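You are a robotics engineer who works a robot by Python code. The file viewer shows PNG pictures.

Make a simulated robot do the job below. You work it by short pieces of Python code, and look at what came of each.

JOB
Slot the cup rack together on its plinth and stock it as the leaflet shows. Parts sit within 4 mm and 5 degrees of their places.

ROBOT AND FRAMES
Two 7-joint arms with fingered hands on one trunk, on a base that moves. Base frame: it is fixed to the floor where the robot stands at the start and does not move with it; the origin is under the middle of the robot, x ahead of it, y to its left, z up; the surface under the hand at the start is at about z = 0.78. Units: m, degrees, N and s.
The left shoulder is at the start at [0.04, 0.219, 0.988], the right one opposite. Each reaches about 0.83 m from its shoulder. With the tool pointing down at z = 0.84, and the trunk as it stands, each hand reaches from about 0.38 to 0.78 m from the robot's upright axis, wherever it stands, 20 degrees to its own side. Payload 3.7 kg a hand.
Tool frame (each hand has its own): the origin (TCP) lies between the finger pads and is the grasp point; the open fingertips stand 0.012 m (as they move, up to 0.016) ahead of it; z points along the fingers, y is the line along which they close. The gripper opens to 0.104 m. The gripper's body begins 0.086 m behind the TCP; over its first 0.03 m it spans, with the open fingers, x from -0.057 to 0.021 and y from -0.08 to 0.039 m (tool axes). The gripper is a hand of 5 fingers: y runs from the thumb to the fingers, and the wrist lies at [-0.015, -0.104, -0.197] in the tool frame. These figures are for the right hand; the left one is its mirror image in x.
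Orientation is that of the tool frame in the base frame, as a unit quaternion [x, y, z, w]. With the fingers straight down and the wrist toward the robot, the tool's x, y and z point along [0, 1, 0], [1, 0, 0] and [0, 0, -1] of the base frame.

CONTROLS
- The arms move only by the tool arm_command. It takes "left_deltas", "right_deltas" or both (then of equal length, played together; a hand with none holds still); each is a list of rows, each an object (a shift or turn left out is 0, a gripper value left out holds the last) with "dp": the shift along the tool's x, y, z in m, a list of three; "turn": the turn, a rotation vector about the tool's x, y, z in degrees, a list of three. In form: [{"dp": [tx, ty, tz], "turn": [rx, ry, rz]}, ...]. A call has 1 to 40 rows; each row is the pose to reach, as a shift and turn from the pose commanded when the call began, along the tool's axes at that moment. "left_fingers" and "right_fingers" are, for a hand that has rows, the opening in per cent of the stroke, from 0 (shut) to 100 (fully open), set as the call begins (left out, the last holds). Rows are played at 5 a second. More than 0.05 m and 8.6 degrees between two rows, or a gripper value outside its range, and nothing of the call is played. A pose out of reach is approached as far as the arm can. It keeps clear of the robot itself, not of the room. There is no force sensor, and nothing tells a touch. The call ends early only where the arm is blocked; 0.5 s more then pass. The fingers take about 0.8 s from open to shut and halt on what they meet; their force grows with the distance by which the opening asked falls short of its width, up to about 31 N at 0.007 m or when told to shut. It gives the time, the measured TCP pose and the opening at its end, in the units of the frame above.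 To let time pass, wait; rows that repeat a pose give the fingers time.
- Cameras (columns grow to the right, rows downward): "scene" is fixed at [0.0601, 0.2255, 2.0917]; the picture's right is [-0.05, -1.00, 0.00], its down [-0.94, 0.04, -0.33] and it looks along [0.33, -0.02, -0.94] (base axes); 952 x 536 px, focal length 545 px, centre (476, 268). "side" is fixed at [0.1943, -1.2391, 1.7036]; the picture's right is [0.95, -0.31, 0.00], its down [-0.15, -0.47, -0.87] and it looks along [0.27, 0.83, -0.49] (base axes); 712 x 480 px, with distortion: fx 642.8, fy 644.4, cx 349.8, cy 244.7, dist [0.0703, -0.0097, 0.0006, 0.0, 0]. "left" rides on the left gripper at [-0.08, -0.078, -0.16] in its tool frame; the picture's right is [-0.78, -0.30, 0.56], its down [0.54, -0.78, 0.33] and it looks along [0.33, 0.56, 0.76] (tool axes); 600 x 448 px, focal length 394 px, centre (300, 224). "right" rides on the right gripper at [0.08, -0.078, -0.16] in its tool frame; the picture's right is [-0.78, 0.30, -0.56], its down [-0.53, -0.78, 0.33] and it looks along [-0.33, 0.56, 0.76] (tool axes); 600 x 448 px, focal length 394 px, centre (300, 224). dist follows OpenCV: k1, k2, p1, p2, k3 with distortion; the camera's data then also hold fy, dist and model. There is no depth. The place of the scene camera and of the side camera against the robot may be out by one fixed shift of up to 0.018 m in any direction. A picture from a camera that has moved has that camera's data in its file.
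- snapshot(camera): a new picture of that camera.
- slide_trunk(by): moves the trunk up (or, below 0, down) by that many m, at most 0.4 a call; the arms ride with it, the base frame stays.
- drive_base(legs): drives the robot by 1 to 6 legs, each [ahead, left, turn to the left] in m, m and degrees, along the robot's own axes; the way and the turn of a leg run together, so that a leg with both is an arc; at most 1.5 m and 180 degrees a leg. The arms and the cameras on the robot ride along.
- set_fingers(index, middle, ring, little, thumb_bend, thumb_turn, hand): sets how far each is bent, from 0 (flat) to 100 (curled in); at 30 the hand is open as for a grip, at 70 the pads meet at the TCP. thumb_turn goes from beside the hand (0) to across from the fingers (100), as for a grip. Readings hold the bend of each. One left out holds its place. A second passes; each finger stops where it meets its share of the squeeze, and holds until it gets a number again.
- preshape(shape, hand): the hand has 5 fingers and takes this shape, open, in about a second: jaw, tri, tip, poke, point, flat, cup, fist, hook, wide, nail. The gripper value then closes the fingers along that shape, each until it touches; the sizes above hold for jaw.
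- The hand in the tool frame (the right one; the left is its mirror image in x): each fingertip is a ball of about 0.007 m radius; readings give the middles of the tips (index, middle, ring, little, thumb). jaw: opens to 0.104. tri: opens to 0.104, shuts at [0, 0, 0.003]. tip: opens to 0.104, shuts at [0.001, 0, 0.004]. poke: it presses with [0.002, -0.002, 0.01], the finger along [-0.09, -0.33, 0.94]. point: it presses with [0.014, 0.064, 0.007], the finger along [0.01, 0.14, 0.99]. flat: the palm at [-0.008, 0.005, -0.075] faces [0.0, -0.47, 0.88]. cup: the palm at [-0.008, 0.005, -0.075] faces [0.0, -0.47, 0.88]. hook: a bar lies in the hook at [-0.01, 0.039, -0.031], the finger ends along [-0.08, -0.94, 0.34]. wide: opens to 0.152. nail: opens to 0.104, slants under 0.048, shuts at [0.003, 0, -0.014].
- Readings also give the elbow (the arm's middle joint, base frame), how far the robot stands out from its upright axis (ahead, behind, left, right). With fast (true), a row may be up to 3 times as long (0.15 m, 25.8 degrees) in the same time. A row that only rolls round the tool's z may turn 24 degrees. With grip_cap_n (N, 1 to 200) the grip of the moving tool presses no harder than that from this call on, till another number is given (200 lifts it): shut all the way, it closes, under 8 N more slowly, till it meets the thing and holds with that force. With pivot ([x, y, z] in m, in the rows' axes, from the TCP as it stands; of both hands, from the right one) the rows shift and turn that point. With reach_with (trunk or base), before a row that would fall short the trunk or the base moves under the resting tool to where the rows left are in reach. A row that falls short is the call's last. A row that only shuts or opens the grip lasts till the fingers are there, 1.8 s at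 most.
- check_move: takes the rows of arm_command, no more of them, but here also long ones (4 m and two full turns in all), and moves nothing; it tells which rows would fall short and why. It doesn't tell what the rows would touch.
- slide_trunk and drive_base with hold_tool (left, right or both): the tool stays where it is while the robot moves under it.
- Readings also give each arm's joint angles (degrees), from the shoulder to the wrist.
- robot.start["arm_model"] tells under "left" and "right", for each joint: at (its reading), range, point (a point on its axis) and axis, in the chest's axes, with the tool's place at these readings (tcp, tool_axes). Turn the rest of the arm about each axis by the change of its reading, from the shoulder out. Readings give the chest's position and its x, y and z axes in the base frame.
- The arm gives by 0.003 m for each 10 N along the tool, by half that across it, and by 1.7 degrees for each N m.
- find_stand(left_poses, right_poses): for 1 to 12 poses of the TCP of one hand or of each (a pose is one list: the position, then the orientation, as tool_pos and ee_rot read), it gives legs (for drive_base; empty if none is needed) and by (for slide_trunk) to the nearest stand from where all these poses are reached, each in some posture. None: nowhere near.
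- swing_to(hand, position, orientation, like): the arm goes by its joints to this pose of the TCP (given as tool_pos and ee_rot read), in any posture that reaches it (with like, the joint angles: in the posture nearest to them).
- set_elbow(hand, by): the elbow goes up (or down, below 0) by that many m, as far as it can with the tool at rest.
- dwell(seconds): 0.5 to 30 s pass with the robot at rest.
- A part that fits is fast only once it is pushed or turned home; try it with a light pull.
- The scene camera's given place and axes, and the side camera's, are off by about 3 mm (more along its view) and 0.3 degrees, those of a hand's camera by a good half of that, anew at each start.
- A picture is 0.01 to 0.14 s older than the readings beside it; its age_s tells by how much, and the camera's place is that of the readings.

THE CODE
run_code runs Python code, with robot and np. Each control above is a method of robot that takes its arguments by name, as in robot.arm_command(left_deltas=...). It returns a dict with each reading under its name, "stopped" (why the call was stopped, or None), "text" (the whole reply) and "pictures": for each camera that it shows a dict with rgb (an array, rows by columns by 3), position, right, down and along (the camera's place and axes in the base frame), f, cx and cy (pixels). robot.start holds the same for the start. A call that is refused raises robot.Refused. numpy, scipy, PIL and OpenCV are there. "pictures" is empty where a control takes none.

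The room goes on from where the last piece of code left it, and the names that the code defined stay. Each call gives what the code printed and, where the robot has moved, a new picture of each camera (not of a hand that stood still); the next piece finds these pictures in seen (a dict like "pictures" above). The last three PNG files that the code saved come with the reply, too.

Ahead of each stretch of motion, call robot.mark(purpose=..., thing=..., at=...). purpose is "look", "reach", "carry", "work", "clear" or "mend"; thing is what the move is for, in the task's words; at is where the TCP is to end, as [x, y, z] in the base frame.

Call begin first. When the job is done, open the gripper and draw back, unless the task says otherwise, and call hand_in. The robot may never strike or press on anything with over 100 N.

Request:
begin()

```text
The code runs in /workdir/runs/start0.
t: 0.0
left_tool_pos: [0.2725, 0.3814, 1.0192]
left_ee_rot: [0.708, 0.707, -0.001, 0.0]
left_gripper_width: 0.1034
left_shape: jaw
left_bend: [30.0, 30.0, 30.0, 30.0, 30.0, 97.0]
left_fingertips: [[-0.0065, 0.0589, 0.0029], [0.011, 0.0588, 0.0051], [0.0291, 0.0596, 0.0003], [0.043, 0.0569, -0.0191], [0.0, -0.0595, 0.0021]]
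left_joint angles: [57.7, 116.3, -13.8, 125.4, 115.0, -82.9, 25.9]
left_elbow: [-0.0646, 0.509, 1.0792]
right_tool_pos: [0.4197, 0.0666, 1.0072]
right_ee_rot: [0.707, 0.707, -0.001, 0.0]
right_gripper_width: 0.1035
right_shape: jaw
right_bend: [30.0, 30.0, 30.0, 30.0, 30.0, 97.0]
right_fingertips: [[0.0064, 0.0575, 0.0031], [-0.0106, 0.0598, 0.0038], [-0.0279, 0.0584, -0.0005], [-0.0426, 0.0573, -0.0187], [0.0001, -0.0593, 0.0024]]
right_joint angles: [120.3, 7.1, -81.1, 95.0, -96.0, 98.5, -93.1]
right_elbow: [0.3127, -0.2409, 1.1506]
trunk travel left (down, up): [-0.225, 0.246]
robot x, y, heading: [0.0002, -0.003, -0.1]
stands out: [0.496, 0.429, 0.584, 0.291]
chest position: [-0.0001, 0.002, 0.9869]
chest axes: [[1.0, 0.0, 0.0001], [0.0, 1.0, -0.002], [-0.0001, 0.002, 1.0]]
at 0 s; pictures: scene, right, left, side
```

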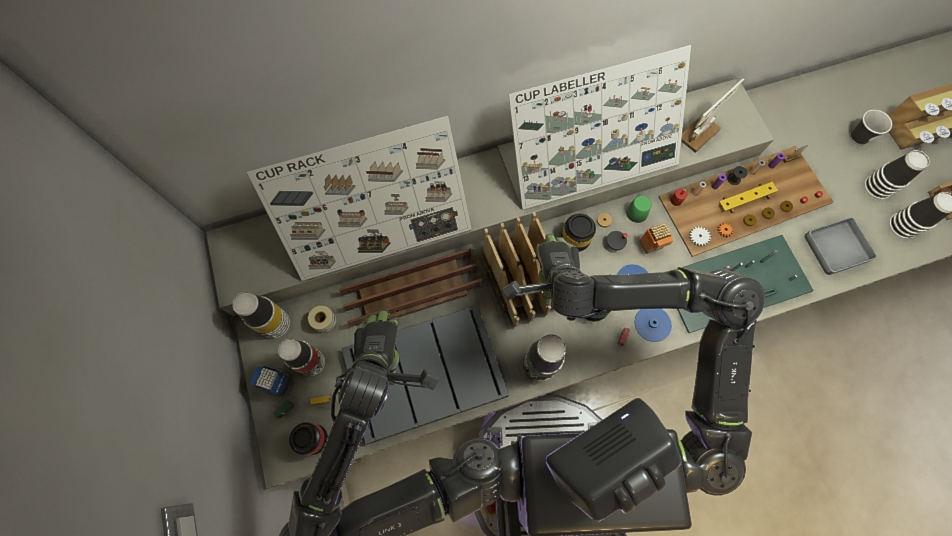

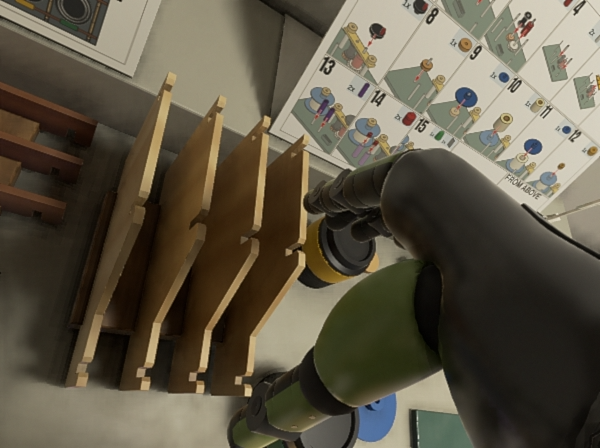

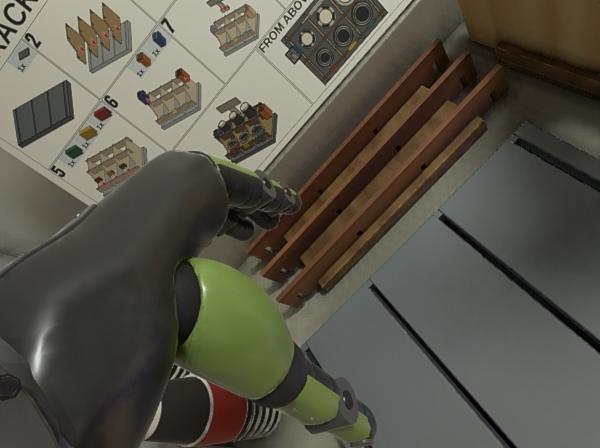

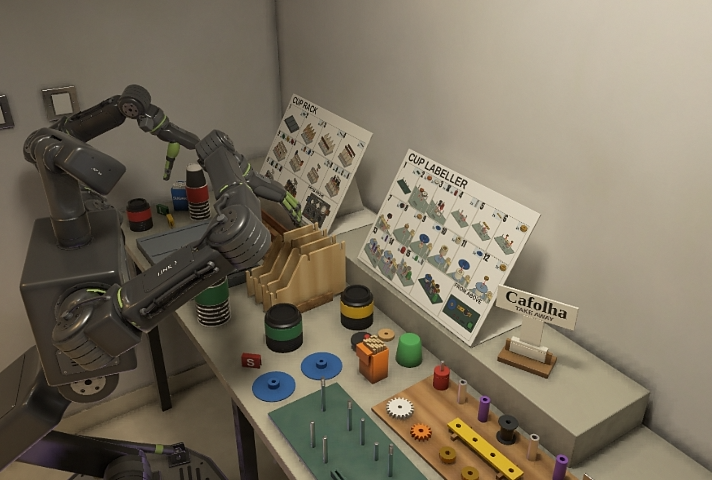

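```python
from PIL import Image
import cv2
print(robot.start.keys())
P=robot.start['pictures']
for k,v in P.items():
    print(k,{a:(b if a!='rgb' else b.shape) for a,b in v.items()})
def crop(rgb,box,s,name):
    im=Image.fromarray(rgb).crop(box); im=im.resize((im.width*s,im.height*s),Image.LANCZOS); im.save(name)
crop(P['scene']['rgb'],(235,105,485,290),5,'a.png')
crop(P['left']['rgb'],(0,0,420,230),3,'b.png')
crop(P['scene']['rgb'],(220,190,700,480),3,'c.png')
print(robot.start['arm_model'])
```

```text
dict_keys(['stopped', 'text', 't', 'left_tool_pos', 'left_ee_rot', 'left_gripper_width', 'left_shape', 'left_bend', 'left_fingertips', 'left_joint angles', 'left_elbow', 'right_tool_pos', 'right_ee_rot', 'right_gripper_width', 'right_shape', 'right_bend', 'right_fingertips', 'right_joint angles', 'right_elbow', 'trunk travel left (down, up)', 'robot x, y, heading', 'stands out', 'chest position', 'chest axes', 'pictures', 'arm_model'])
scene {'position': array([0.0601, 0.2255, 2.0917]), 'right': array([-0.0457, -0.999 ,  0.    ]), 'down': array([-0.9418,  0.0431, -0.3334]), 'along': array([ 0.333 , -0.0152, -0.9428]), 'f': 544.6, 'cx': 476.0, 'cy': 268.0, 'age_s': 0.091, 'rgb': (536, 952, 3)}
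right {'position': array([0.3432, 0.1468, 1.1696]), 'right': array([ 0.2963, -0.7753,  0.5577]), 'down': array([-0.7762, -0.5356, -0.3323]), 'along': array([ 0.5564, -0.3344, -0.7606]), 'f': 393.7, 'cx': 300.0, 'cy': 224.0, 'age_s': 0.095, 'rgb': (448, 600, 3)}
left {'position': array([0.1944, 0.3011, 1.1798]), 'right': array([-0.2973, -0.7763, -0.5558]), 'down': array([-0.7767,  0.5352, -0.3321]), 'along': array([ 0.5554,  0.3329, -0.7621]), 'f': 393.7, 'cx': 300.0, 'cy': 224.0, 'age_s': 0.088, 'rgb': (448, 600, 3)}
side {'position': array([ 0.1943, -1.2391,  1.7036]), 'right': array([ 0.9523, -0.3053,  0.    ]), 'down': array([-0.1508, -0.4705, -0.8694]), 'along': array([ 0.2654,  0.8279, -0.4941]), 'f': 642.8, 'cx': 349.8, 'cy': 244.7, 'fy': 644.4, 'dist': array([ 0.0703, -0.0097,  0.0006,  0.    ,  0.    ]), 'model': 'radial', 'age_s': 0.105, 'rgb': (480, 712, 3)}
{'left': {'at': [57.71, 116.26, -13.83, 125.44, 115.0, -82.93, 25.89], 'range': [[-66.0, 170.0], [-23.0, 147.0], [-147.0, 147.0], [2.0, 144.0], [-164.0, 164.0], [-115.0, 115.0], [-172.0, 172.0]], 'point': [[0.0401, 0.1486, 0.0009], [0.0401, 0.2171, 0.001], [0.0046, 0.3024, 0.0237], [-0.0645, 0.5035, 0.0907], [0.0113, 0.4786, 0.1438], [0.168, 0.392, 0.2309], [0.2011, 0.3922, 0.187]], 'axis': [[0.0, -1.0, -0.002], [0.5343, -0.0017, 0.8453], [0.374, -0.8963, -0.2382], [0.6084, 0.431, -0.6664], [-0.7871, 0.4347, -0.4375], [-0.3488, -0.8988, -0.2656], [-0.6017, -0.0025, 0.7987]], 'slides': [False, False, False, False, False, False, False], 'tcp': [0.2724, 0.3777, 0.0336], 'tool_axes': [[0.0, 1.0, 0.0032], [1.0, 0.0, -0.0001], [-0.0001, 0.0032, -1.0]]}, 'right': {'at': [120.3, 7.13, -81.09, 94.96, -95.99, 98.52, -93.09], 'range': [[-66.0, 170.0], [-23.0, 147.0], [-147.0, 147.0], [2.0, 144.0], [-164.0, 164.0], [-115.0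, 115.0], [-172.0, 172.0]], 'point': [[0.0401, -0.1526, 0.0003], [0.0401, -0.2212, 0.0001], [0.1217, -0.2331, 0.0477], [0.3125, -0.2412, 0.1628], [0.3252, -0.1496, 0.1875], [0.316, 0.047, 0.218], [0.349, 0.0471, 0.1741]], 'axis': [[0.0, -1.0, -0.002], [0.5044, 0.0018, -0.8635], [0.8568, -0.1251, 0.5003], [-0.5149, -0.1554, 0.843], [-0.0466, 0.987, 0.1536], [-0.7976, 0.0558, -0.6006], [0.6017, 0.0025, -0.7987]], 'slides': [False, False, False, False, False, False, False], 'tcp': [0.4204, 0.0626, 0.0208], 'tool_axes': [[0.0001, 1.0, 0.0032], [1.0, -0.0001, -0.0002], [-0.0002, 0.0032, -1.0]]}}
at 0 s; pictures: a.png, b.png, c.png
```

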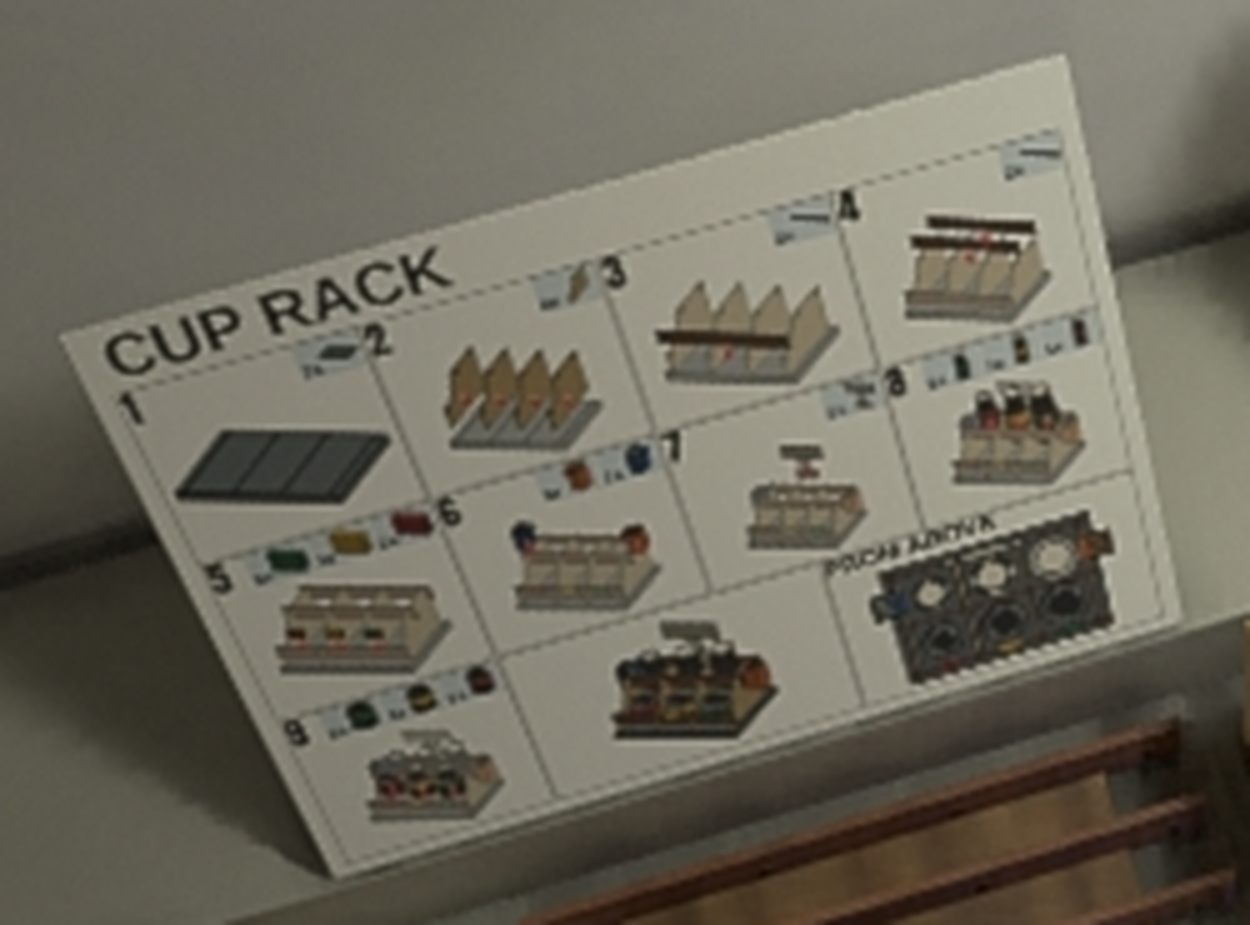

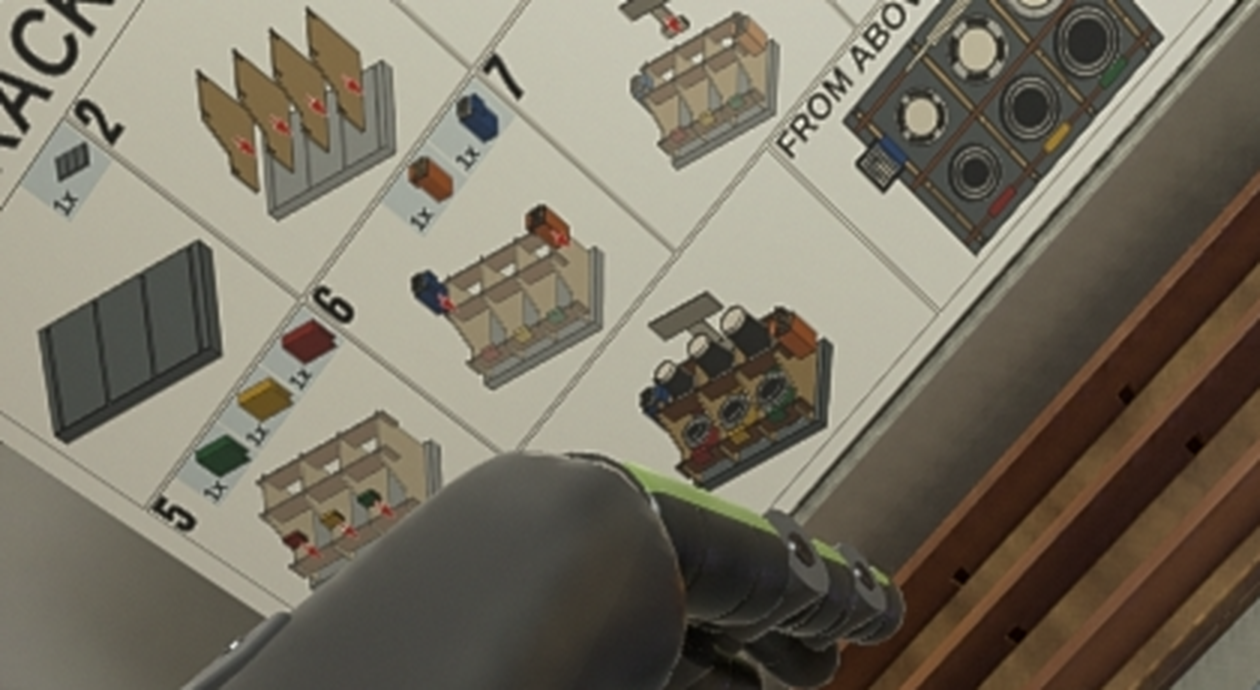

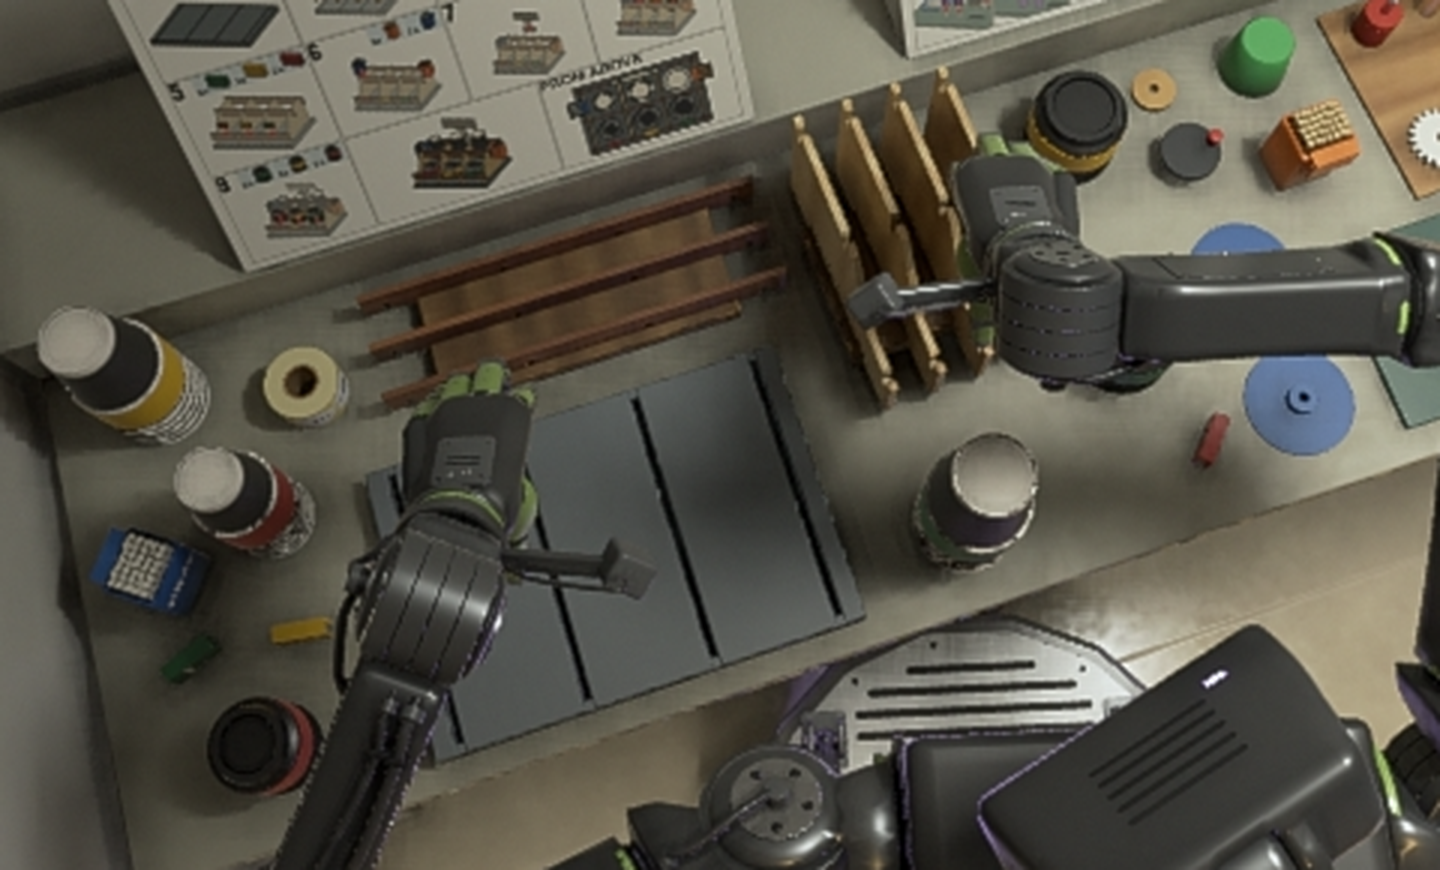

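```python
crop(P['side']['rgb'],(110,80,410,400),4,'a.png')
crop(P['side']['rgb'],(330,250,660,480),4,'b.png')
crop(P['right']['rgb'],(0,0,400,448),3,'c.png')
print(robot.start['text'])
```

```text
t: 0.0
left_tool_pos: [0.2725, 0.3814, 1.0192]
left_ee_rot: [0.708, 0.707, -0.001, 0.0]
left_gripper_width: 0.1034
left_shape: jaw
left_bend: [30.0, 30.0, 30.0, 30.0, 30.0, 97.0]
left_fingertips: [[-0.0065, 0.0589, 0.0029], [0.011, 0.0588, 0.0051], [0.0291, 0.0596, 0.0003], [0.043, 0.0569, -0.0191], [0.0, -0.0595, 0.0021]]
left_joint angles: [57.7, 116.3, -13.8, 125.4, 115.0, -82.9, 25.9]
left_elbow: [-0.0646, 0.509, 1.0792]
right_tool_pos: [0.4197, 0.0666, 1.0072]
right_ee_rot: [0.707, 0.707, -0.001, 0.0]
right_gripper_width: 0.1035
right_shape: jaw
right_bend: [30.0, 30.0, 30.0, 30.0, 30.0, 97.0]
right_fingertips: [[0.0064, 0.0575, 0.0031], [-0.0106, 0.0598, 0.0038], [-0.0279, 0.0584, -0.0005], [-0.0426, 0.0573, -0.0187], [0.0001, -0.0593, 0.0024]]
right_joint angles: [120.3, 7.1, -81.1, 95.0, -96.0, 98.5, -93.1]
right_elbow: [0.3127, -0.2409, 1.1506]
trunk travel left (down, up): [-0.225, 0.246]
robot x, y, heading: [0.0002, -0.003, -0.1]
stands out: [0.496, 0.429, 0.584, 0.291]
chest position: [-0.0001, 0.002, 0.9869]
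chest axes: [[1.0, 0.0, 0.0001], [0.0, 1.0, -0.002], [-0.0001, 0.002, 1.0]]
at 0 s; pictures: a.png, b.png, c.png
```

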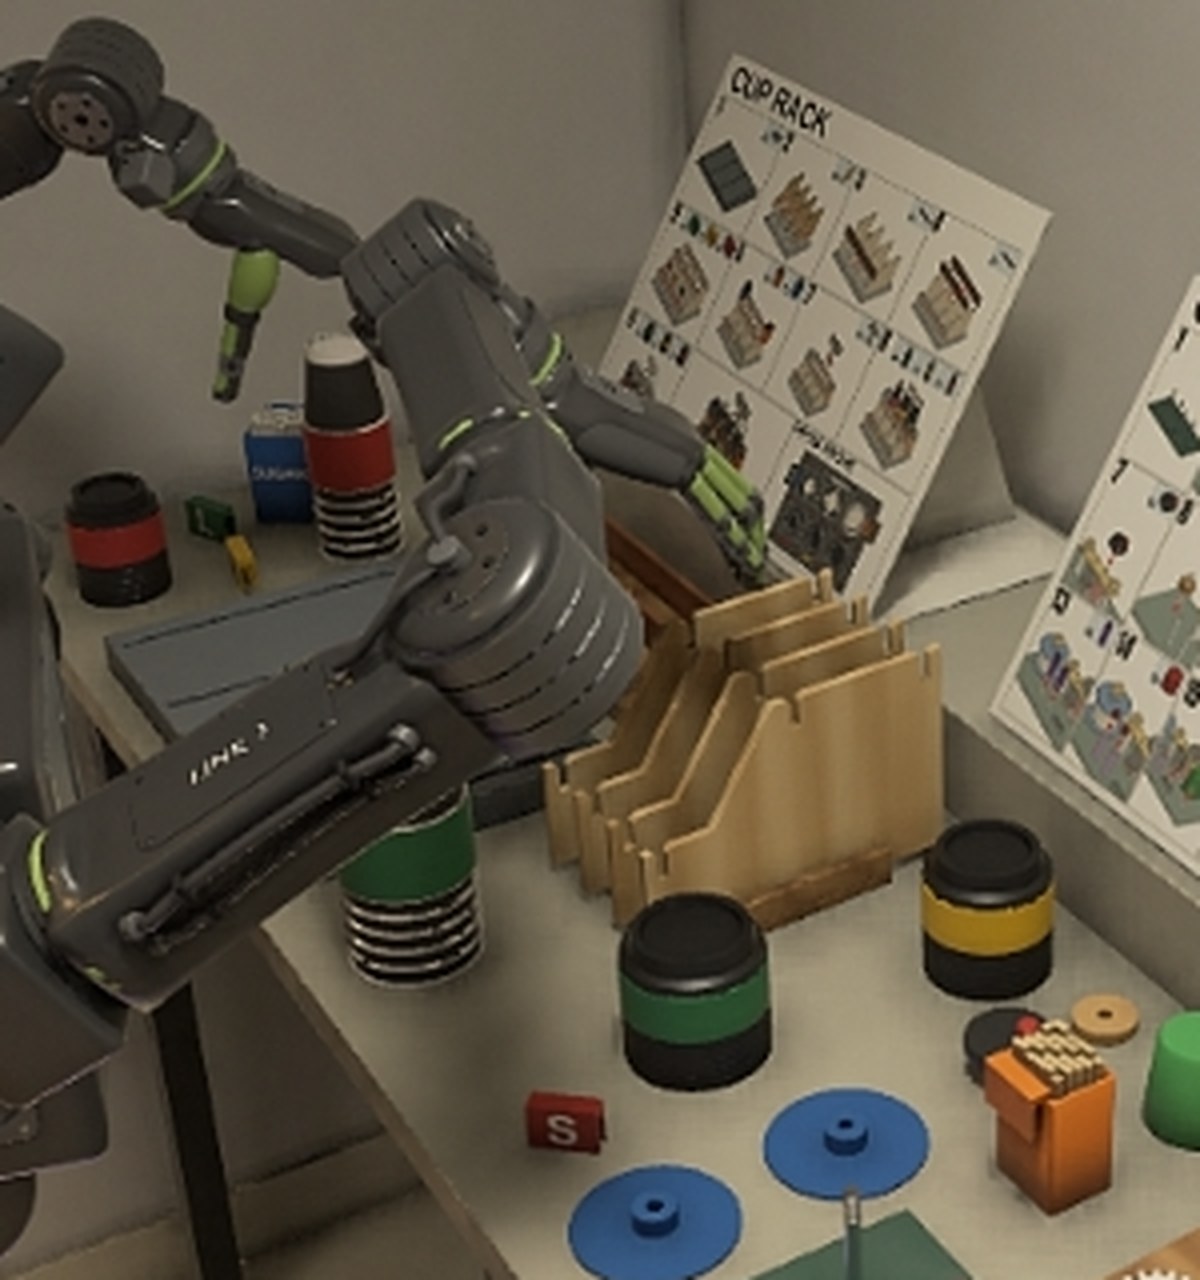

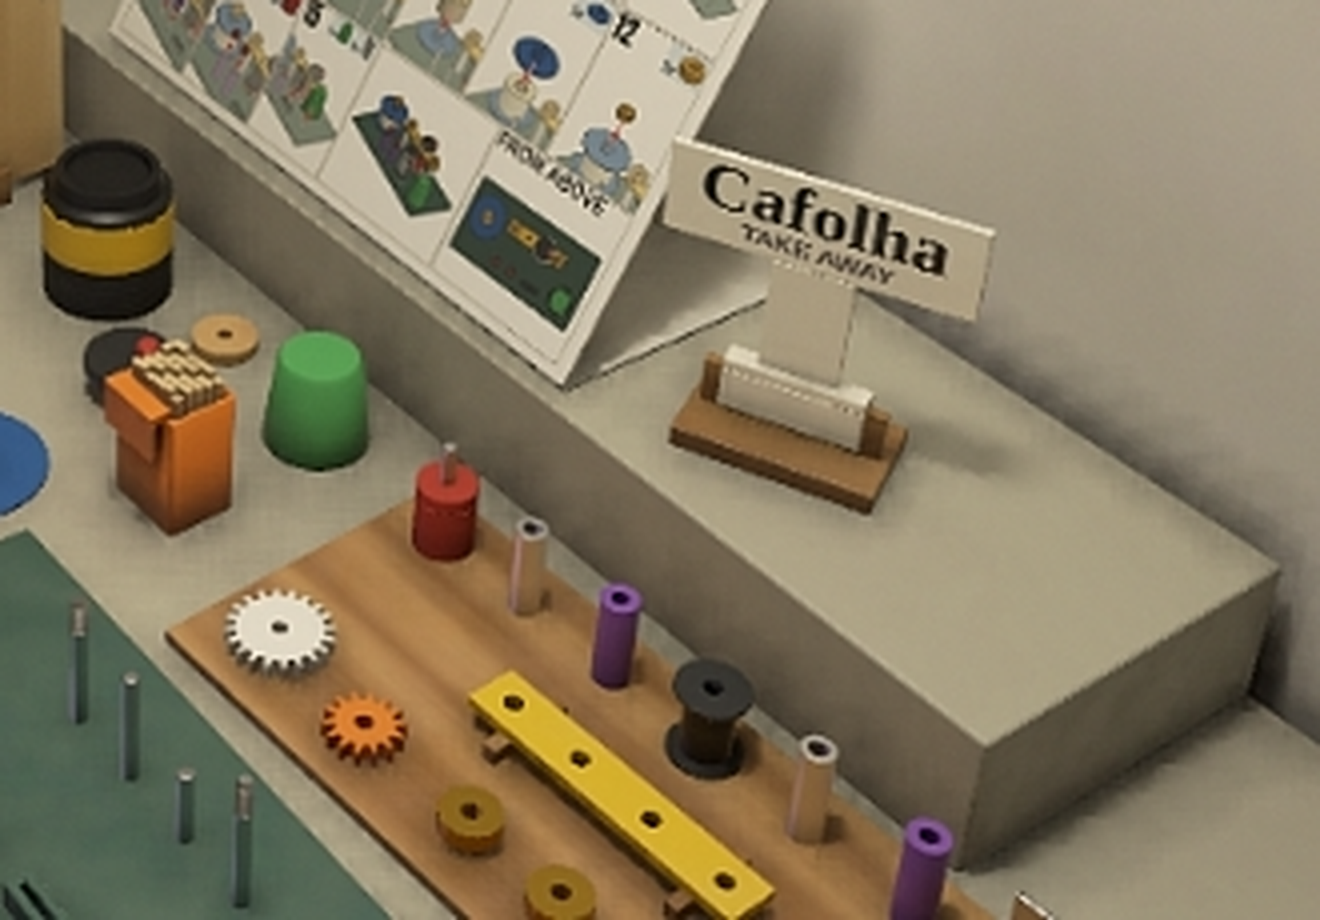

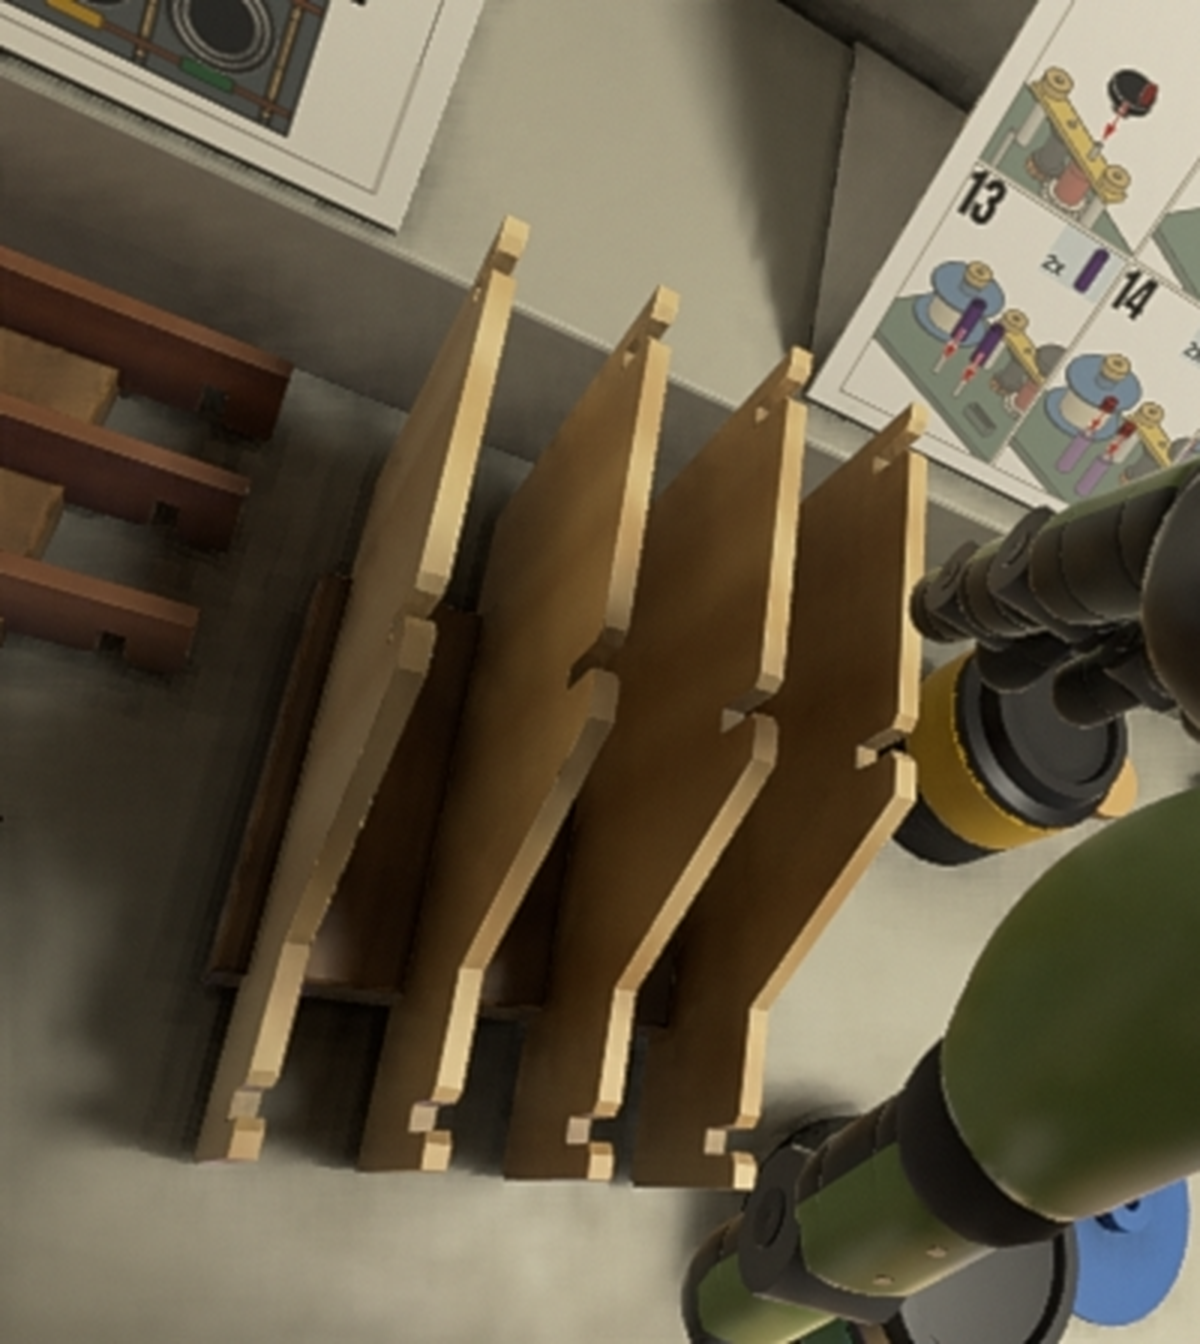

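```python
from scipy.spatial.transform import Rotation as Rot
from scipy.optimize import least_squares
from PIL import ImageDraw
np.set_printoptions(precision=4,suppress=True,linewidth=160)
def camR(c):
    M=np.array([c['right'],c['down'],c['along']],float)
    U,_,Vt=np.linalg.svd(M); return U@Vt
def proj(c,X):
    X=np.asarray(X,float); q=(X-np.asarray(c['position']))@camR(c).T
    x=q[...,0]/q[...,2]; y=q[...,1]/q[...,2]
    if 'dist' in c:
        k1,k2,p1,p2,k3=c['dist']; r2=x*x+y*y; d=1+k1*r2+k2*r2*r2+k3*r2**3
        x,y=x*d+2*p1*x*y+p2*(r2+2*x*x), y*d+p1*(r2+2*y*y)+2*p2*x*y
    return np.stack([c['f']*x+c['cx'],c.get('fy',c['f'])*y+c['cy']],-1)
def ray(c,p):
    x=(p[0]-c['cx'])/c['f']; y=(p[1]-c['cy'])/c.get('fy',c['f'])
    if 'dist' in c:
        K=np.eye(3); x,y=cv2.undistortPoints(np.array([[[x,y]]]),K,np.array(c['dist']))[0,0]
    d=camR(c).T@np.array([x,y,1.]); return np.asarray(c['position'],float),d/np.linalg.norm(d)
def atz(c,p,z):
    o,d=ray(c,p); return o+d*(z-o[2])/d[2]
def tri(*obs):
    A=np.zeros((3,3));b=np.zeros(3)
    for c,p in obs:
        o,d=ray(c,p); M=np.eye(3)-np.outer(d,d); A+=M;b+=M@o
    X=np.linalg.solve(A,b)
    return X,[np.round(proj(c,X)-p,1) for c,p in obs]
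def zoom(c,box,s,name=None,gamma=1.0,pts=None,lines=None,tick=10):
    rgb=c['rgb'] if isinstance(c,dict) else c
    if gamma!=1: rgb=(255*(rgb/255.)**gamma).astype(np.uint8)
    im=Image.fromarray(rgb).crop(box); im=im.resize((im.width*s,im.height*s),Image.BICUBIC)
    d=ImageDraw.Draw(im)
    T=lambda p:((p[0]-box[0])*s,(p[1]-box[1])*s)   # continuous coords: pixel i spans i..i+1
    for x in range((box[0]//tick+1)*tick,box[2],tick):
        X=T((x,0))[0]; d.line([(X,0),(X,6)],fill=(0,255,255)); d.text((X-8,7),str(x),fill=(0,255,255))
    for y in range((box[1]//tick+1)*tick,box[3],tick):
        Y=T((0,y))[1]; d.line([(0,Y),(6,Y)],fill=(0,255,255)); d.text((8,Y-5),str(y),fill=(0,255,255))
    if pts is not None:
        for p in pts:
            X,Y=T(p); d.ellipse([X-2,Y-2,X+2,Y+2],outline=(255,0,255))
    if lines is not None:
        for L in lines: d.line([T(p) for p in L],fill=(0,255,0),width=1)
    if name: im.save(name)
    return im
S0=P
sc=P['scene'];sd=P['side'];L0=P['left'];R0=P['right']
for p in [(265,488),(700,346),(952,272),(206,232),(342,348),(475,305),(508,396),(364,444)]:
    print(p,atz(sc,p,0.78),atz(sc,p,0.76))
zoom(sc,(330,280,530,460),6,'a.png',0.7)
zoom(L0,(240,20,600,448),3,'b.png',0.7,tick=20)
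zoom(sc,(220,270,360,470),6,'c.png',0.7)
```

```text
(265, 488) [0.0239 0.6993 0.78  ] [0.0234 0.7066 0.76  ]
(700, 346) [ 0.2976 -0.3306  0.78  ] [ 0.3012 -0.3391  0.76  ]
(952, 272) [ 0.4572 -1.0068  0.78  ] [ 0.4633 -1.0256  0.76  ]
(206, 232) [0.6555 0.9053 0.78  ] [0.6646 0.9157 0.76  ]
(342, 348) [0.3325 0.5388 0.78  ] [0.3366 0.5436 0.76  ]
(475, 305) [0.4257 0.2113 0.78  ] [0.4313 0.2111 0.76  ]
(508, 396) [0.2001 0.1436 0.78  ] [0.2022 0.1423 0.76  ]
(364, 444) [0.1076 0.4804 0.78  ] [0.1083 0.4843 0.76  ]
at 0 s; pictures: a.png, b.png, c.png
```

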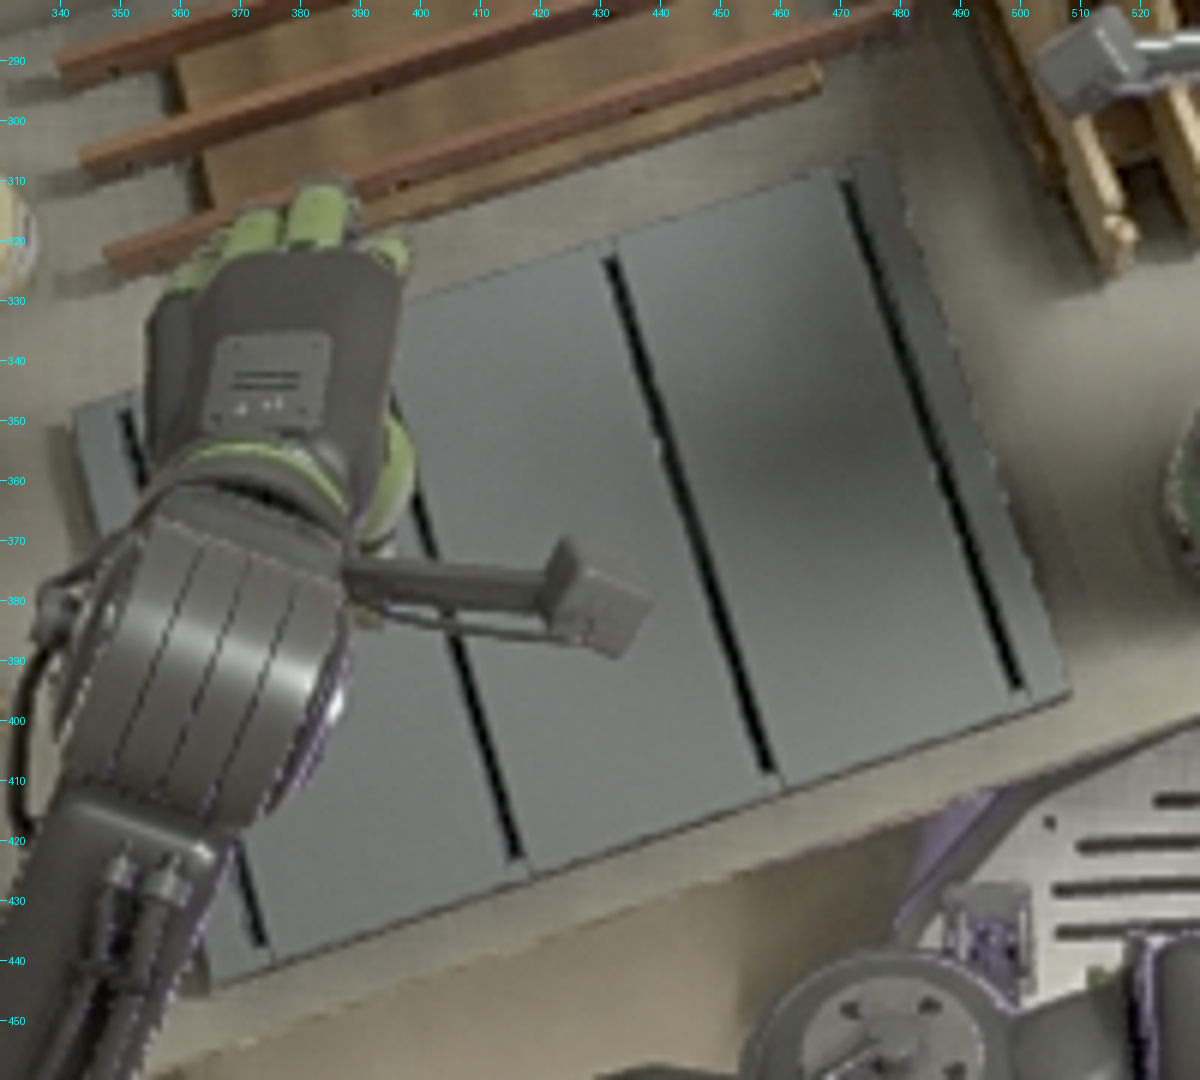

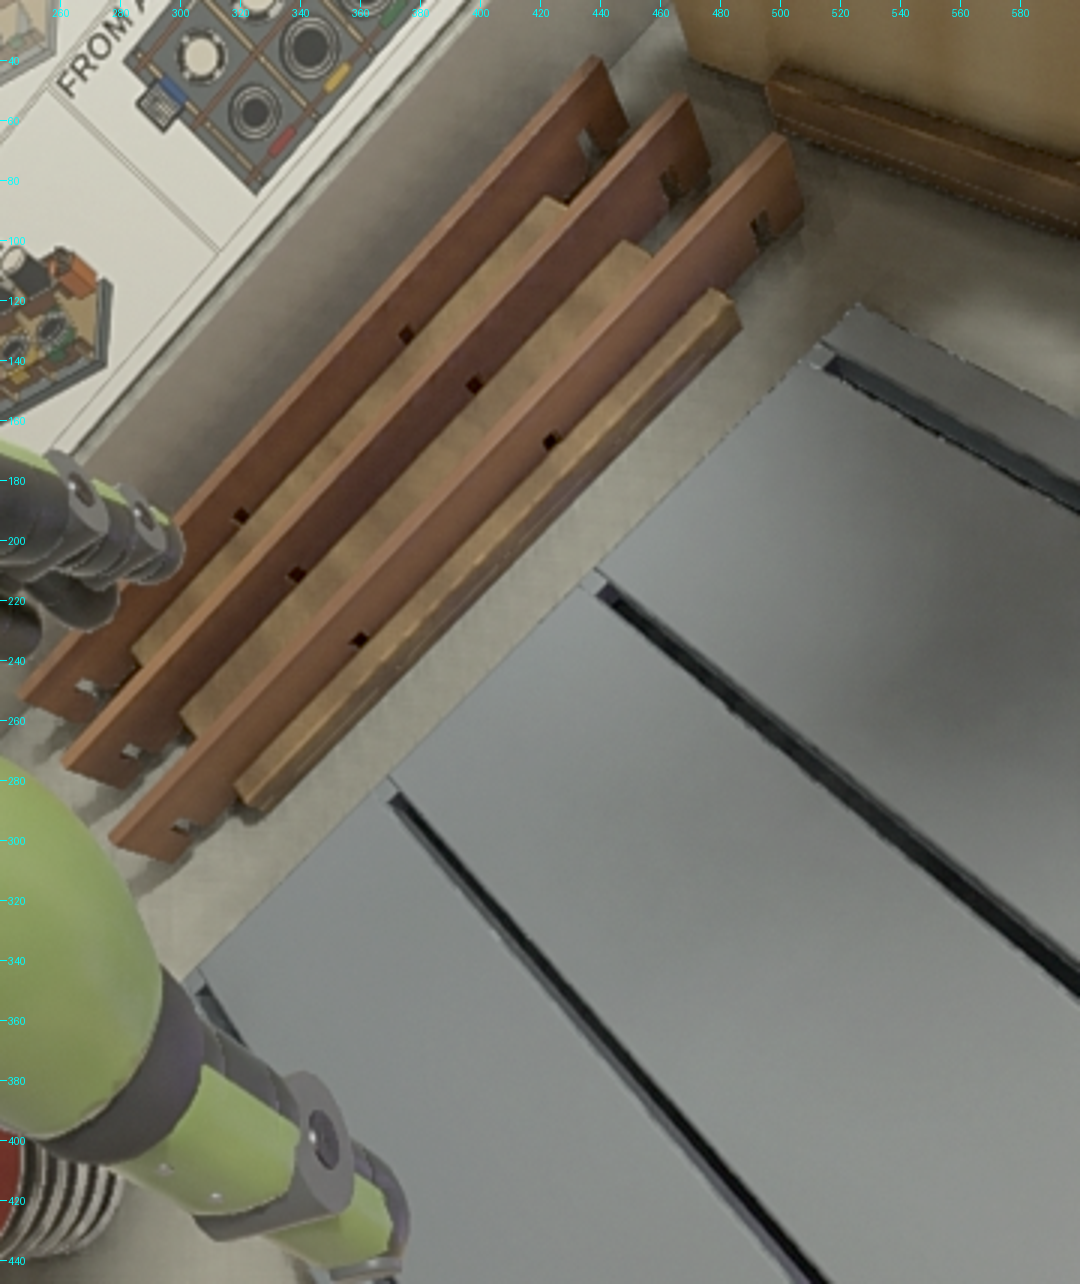

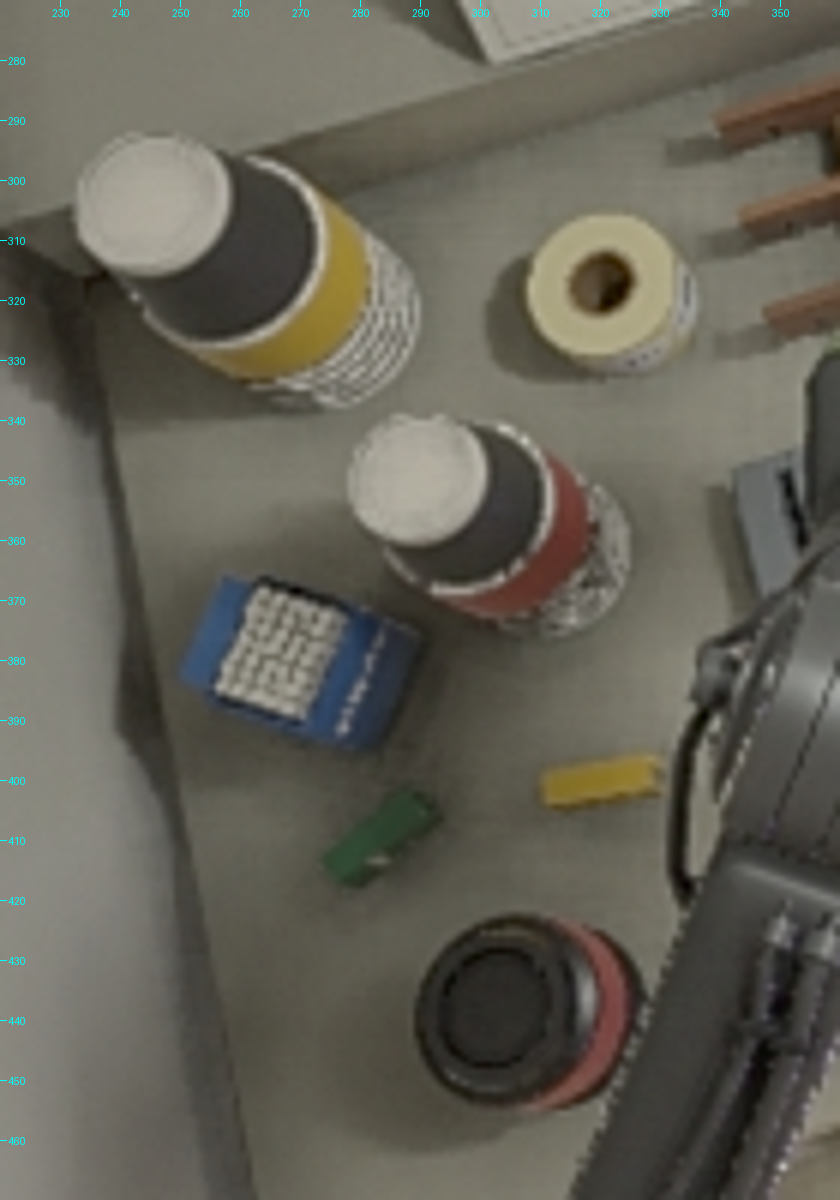

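```python
zoom(sc,(440,195,620,345),7,'a.png',0.7)
zoom(sd,(230,205,370,335),9,'b.png',0.8)
zoom(R0,(0,50,330,250),4,'c.png',0.6)
```

```text
at 0 s; pictures: a.png, b.png, c.png
```

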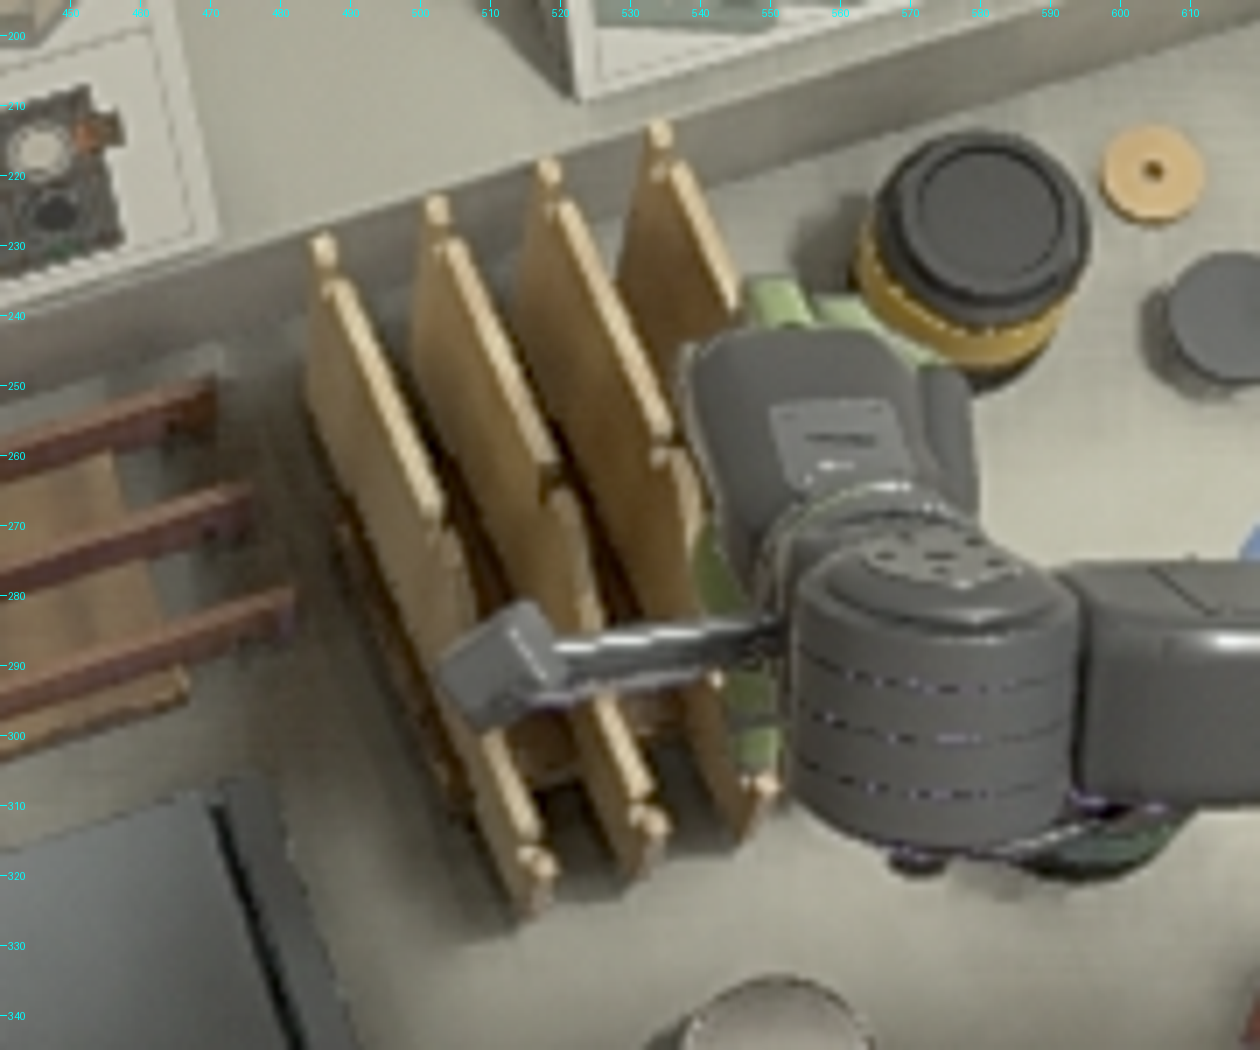

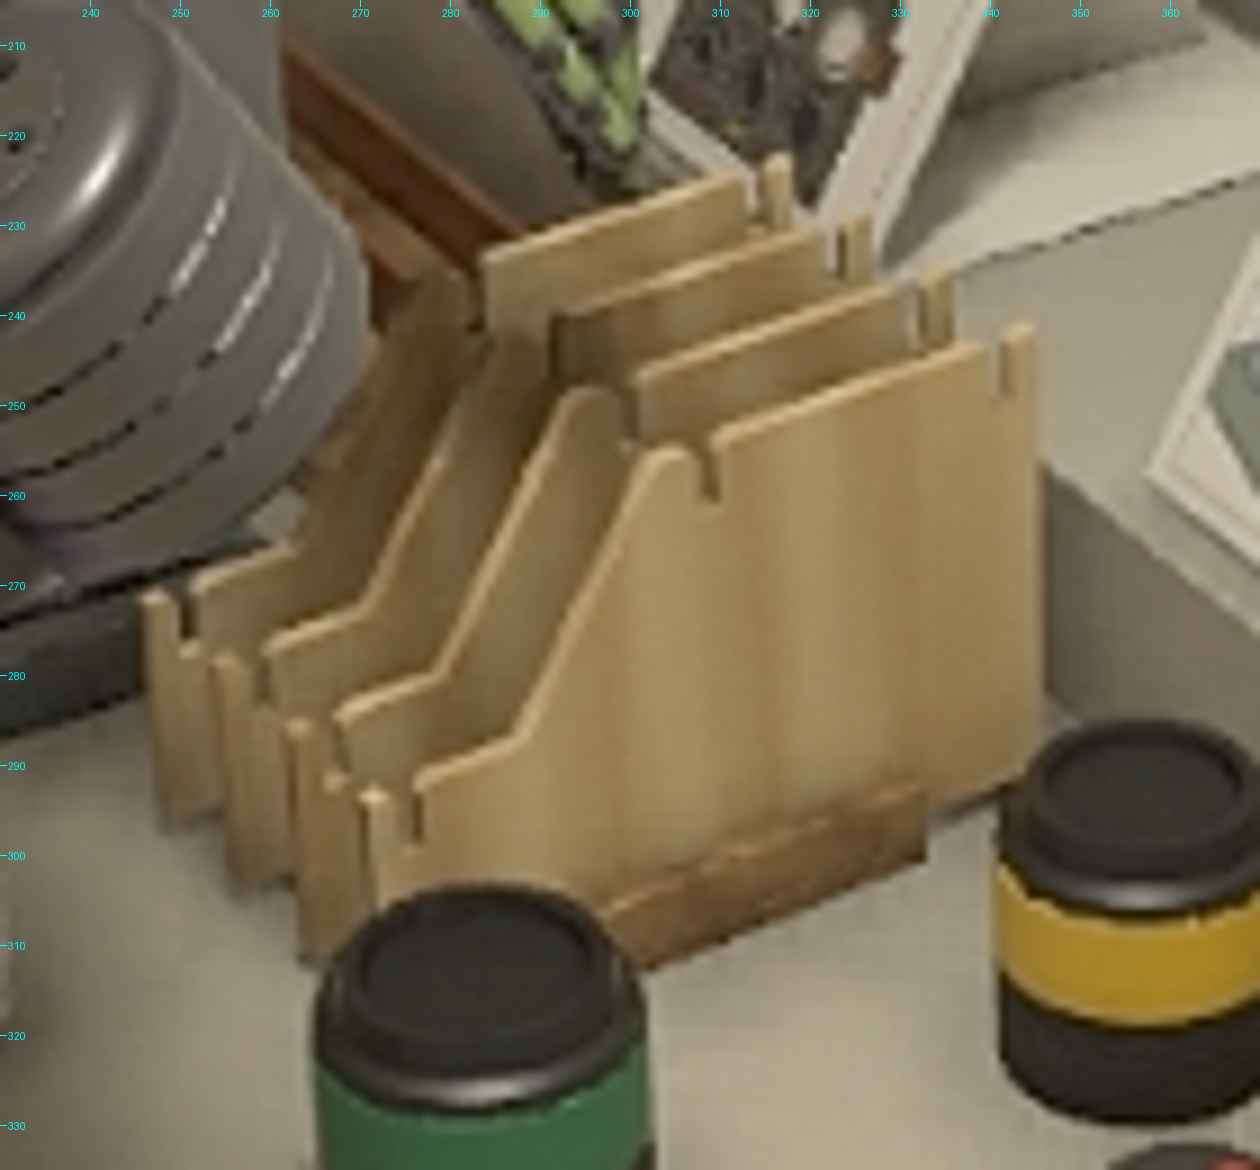

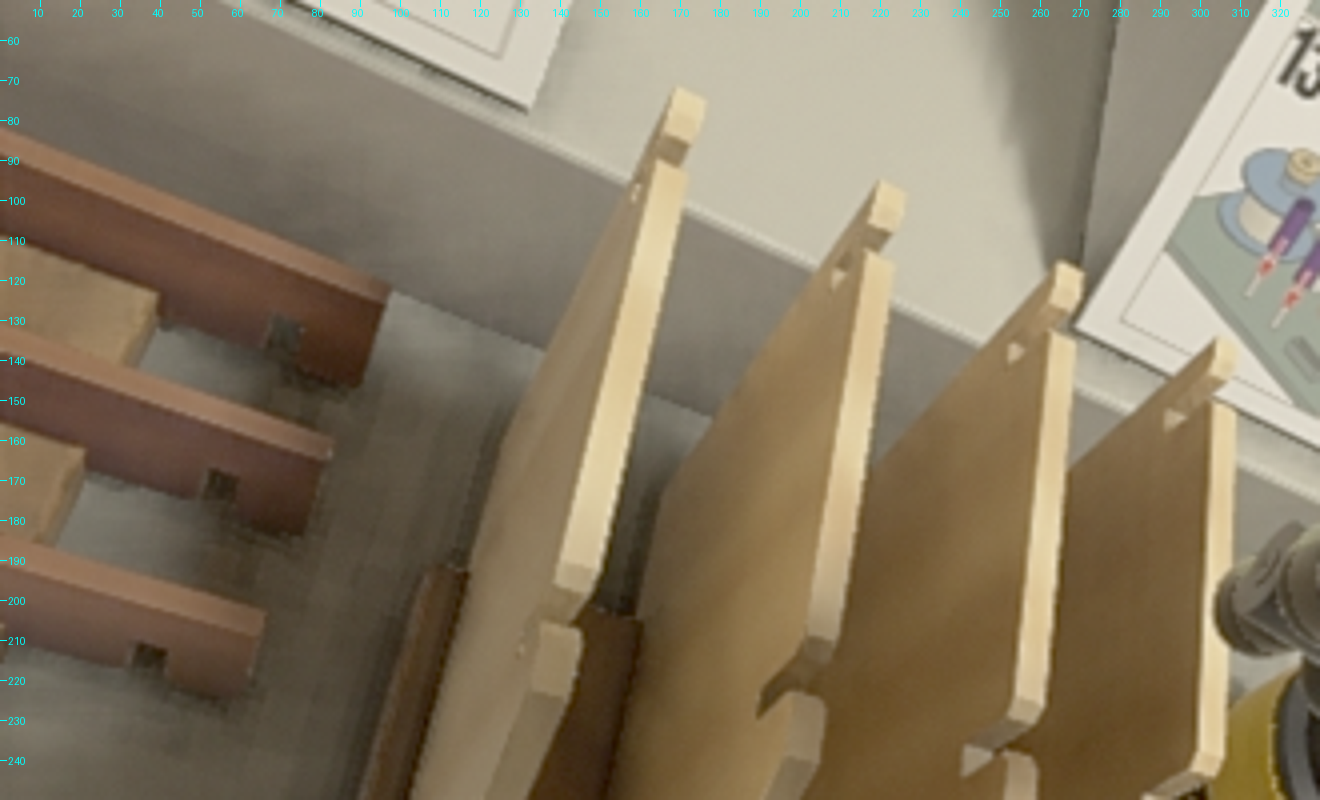

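```python
zoom(R0,(50,230,330,420),5,'a.png',0.6)
zoom(L0,(400,0,600,160),7,'b.png',0.6)
zoom(L0,(230,170,420,370),6,'c.png',0.6)
```

```text
at 0 s; pictures: a.png, b.png, c.png
```

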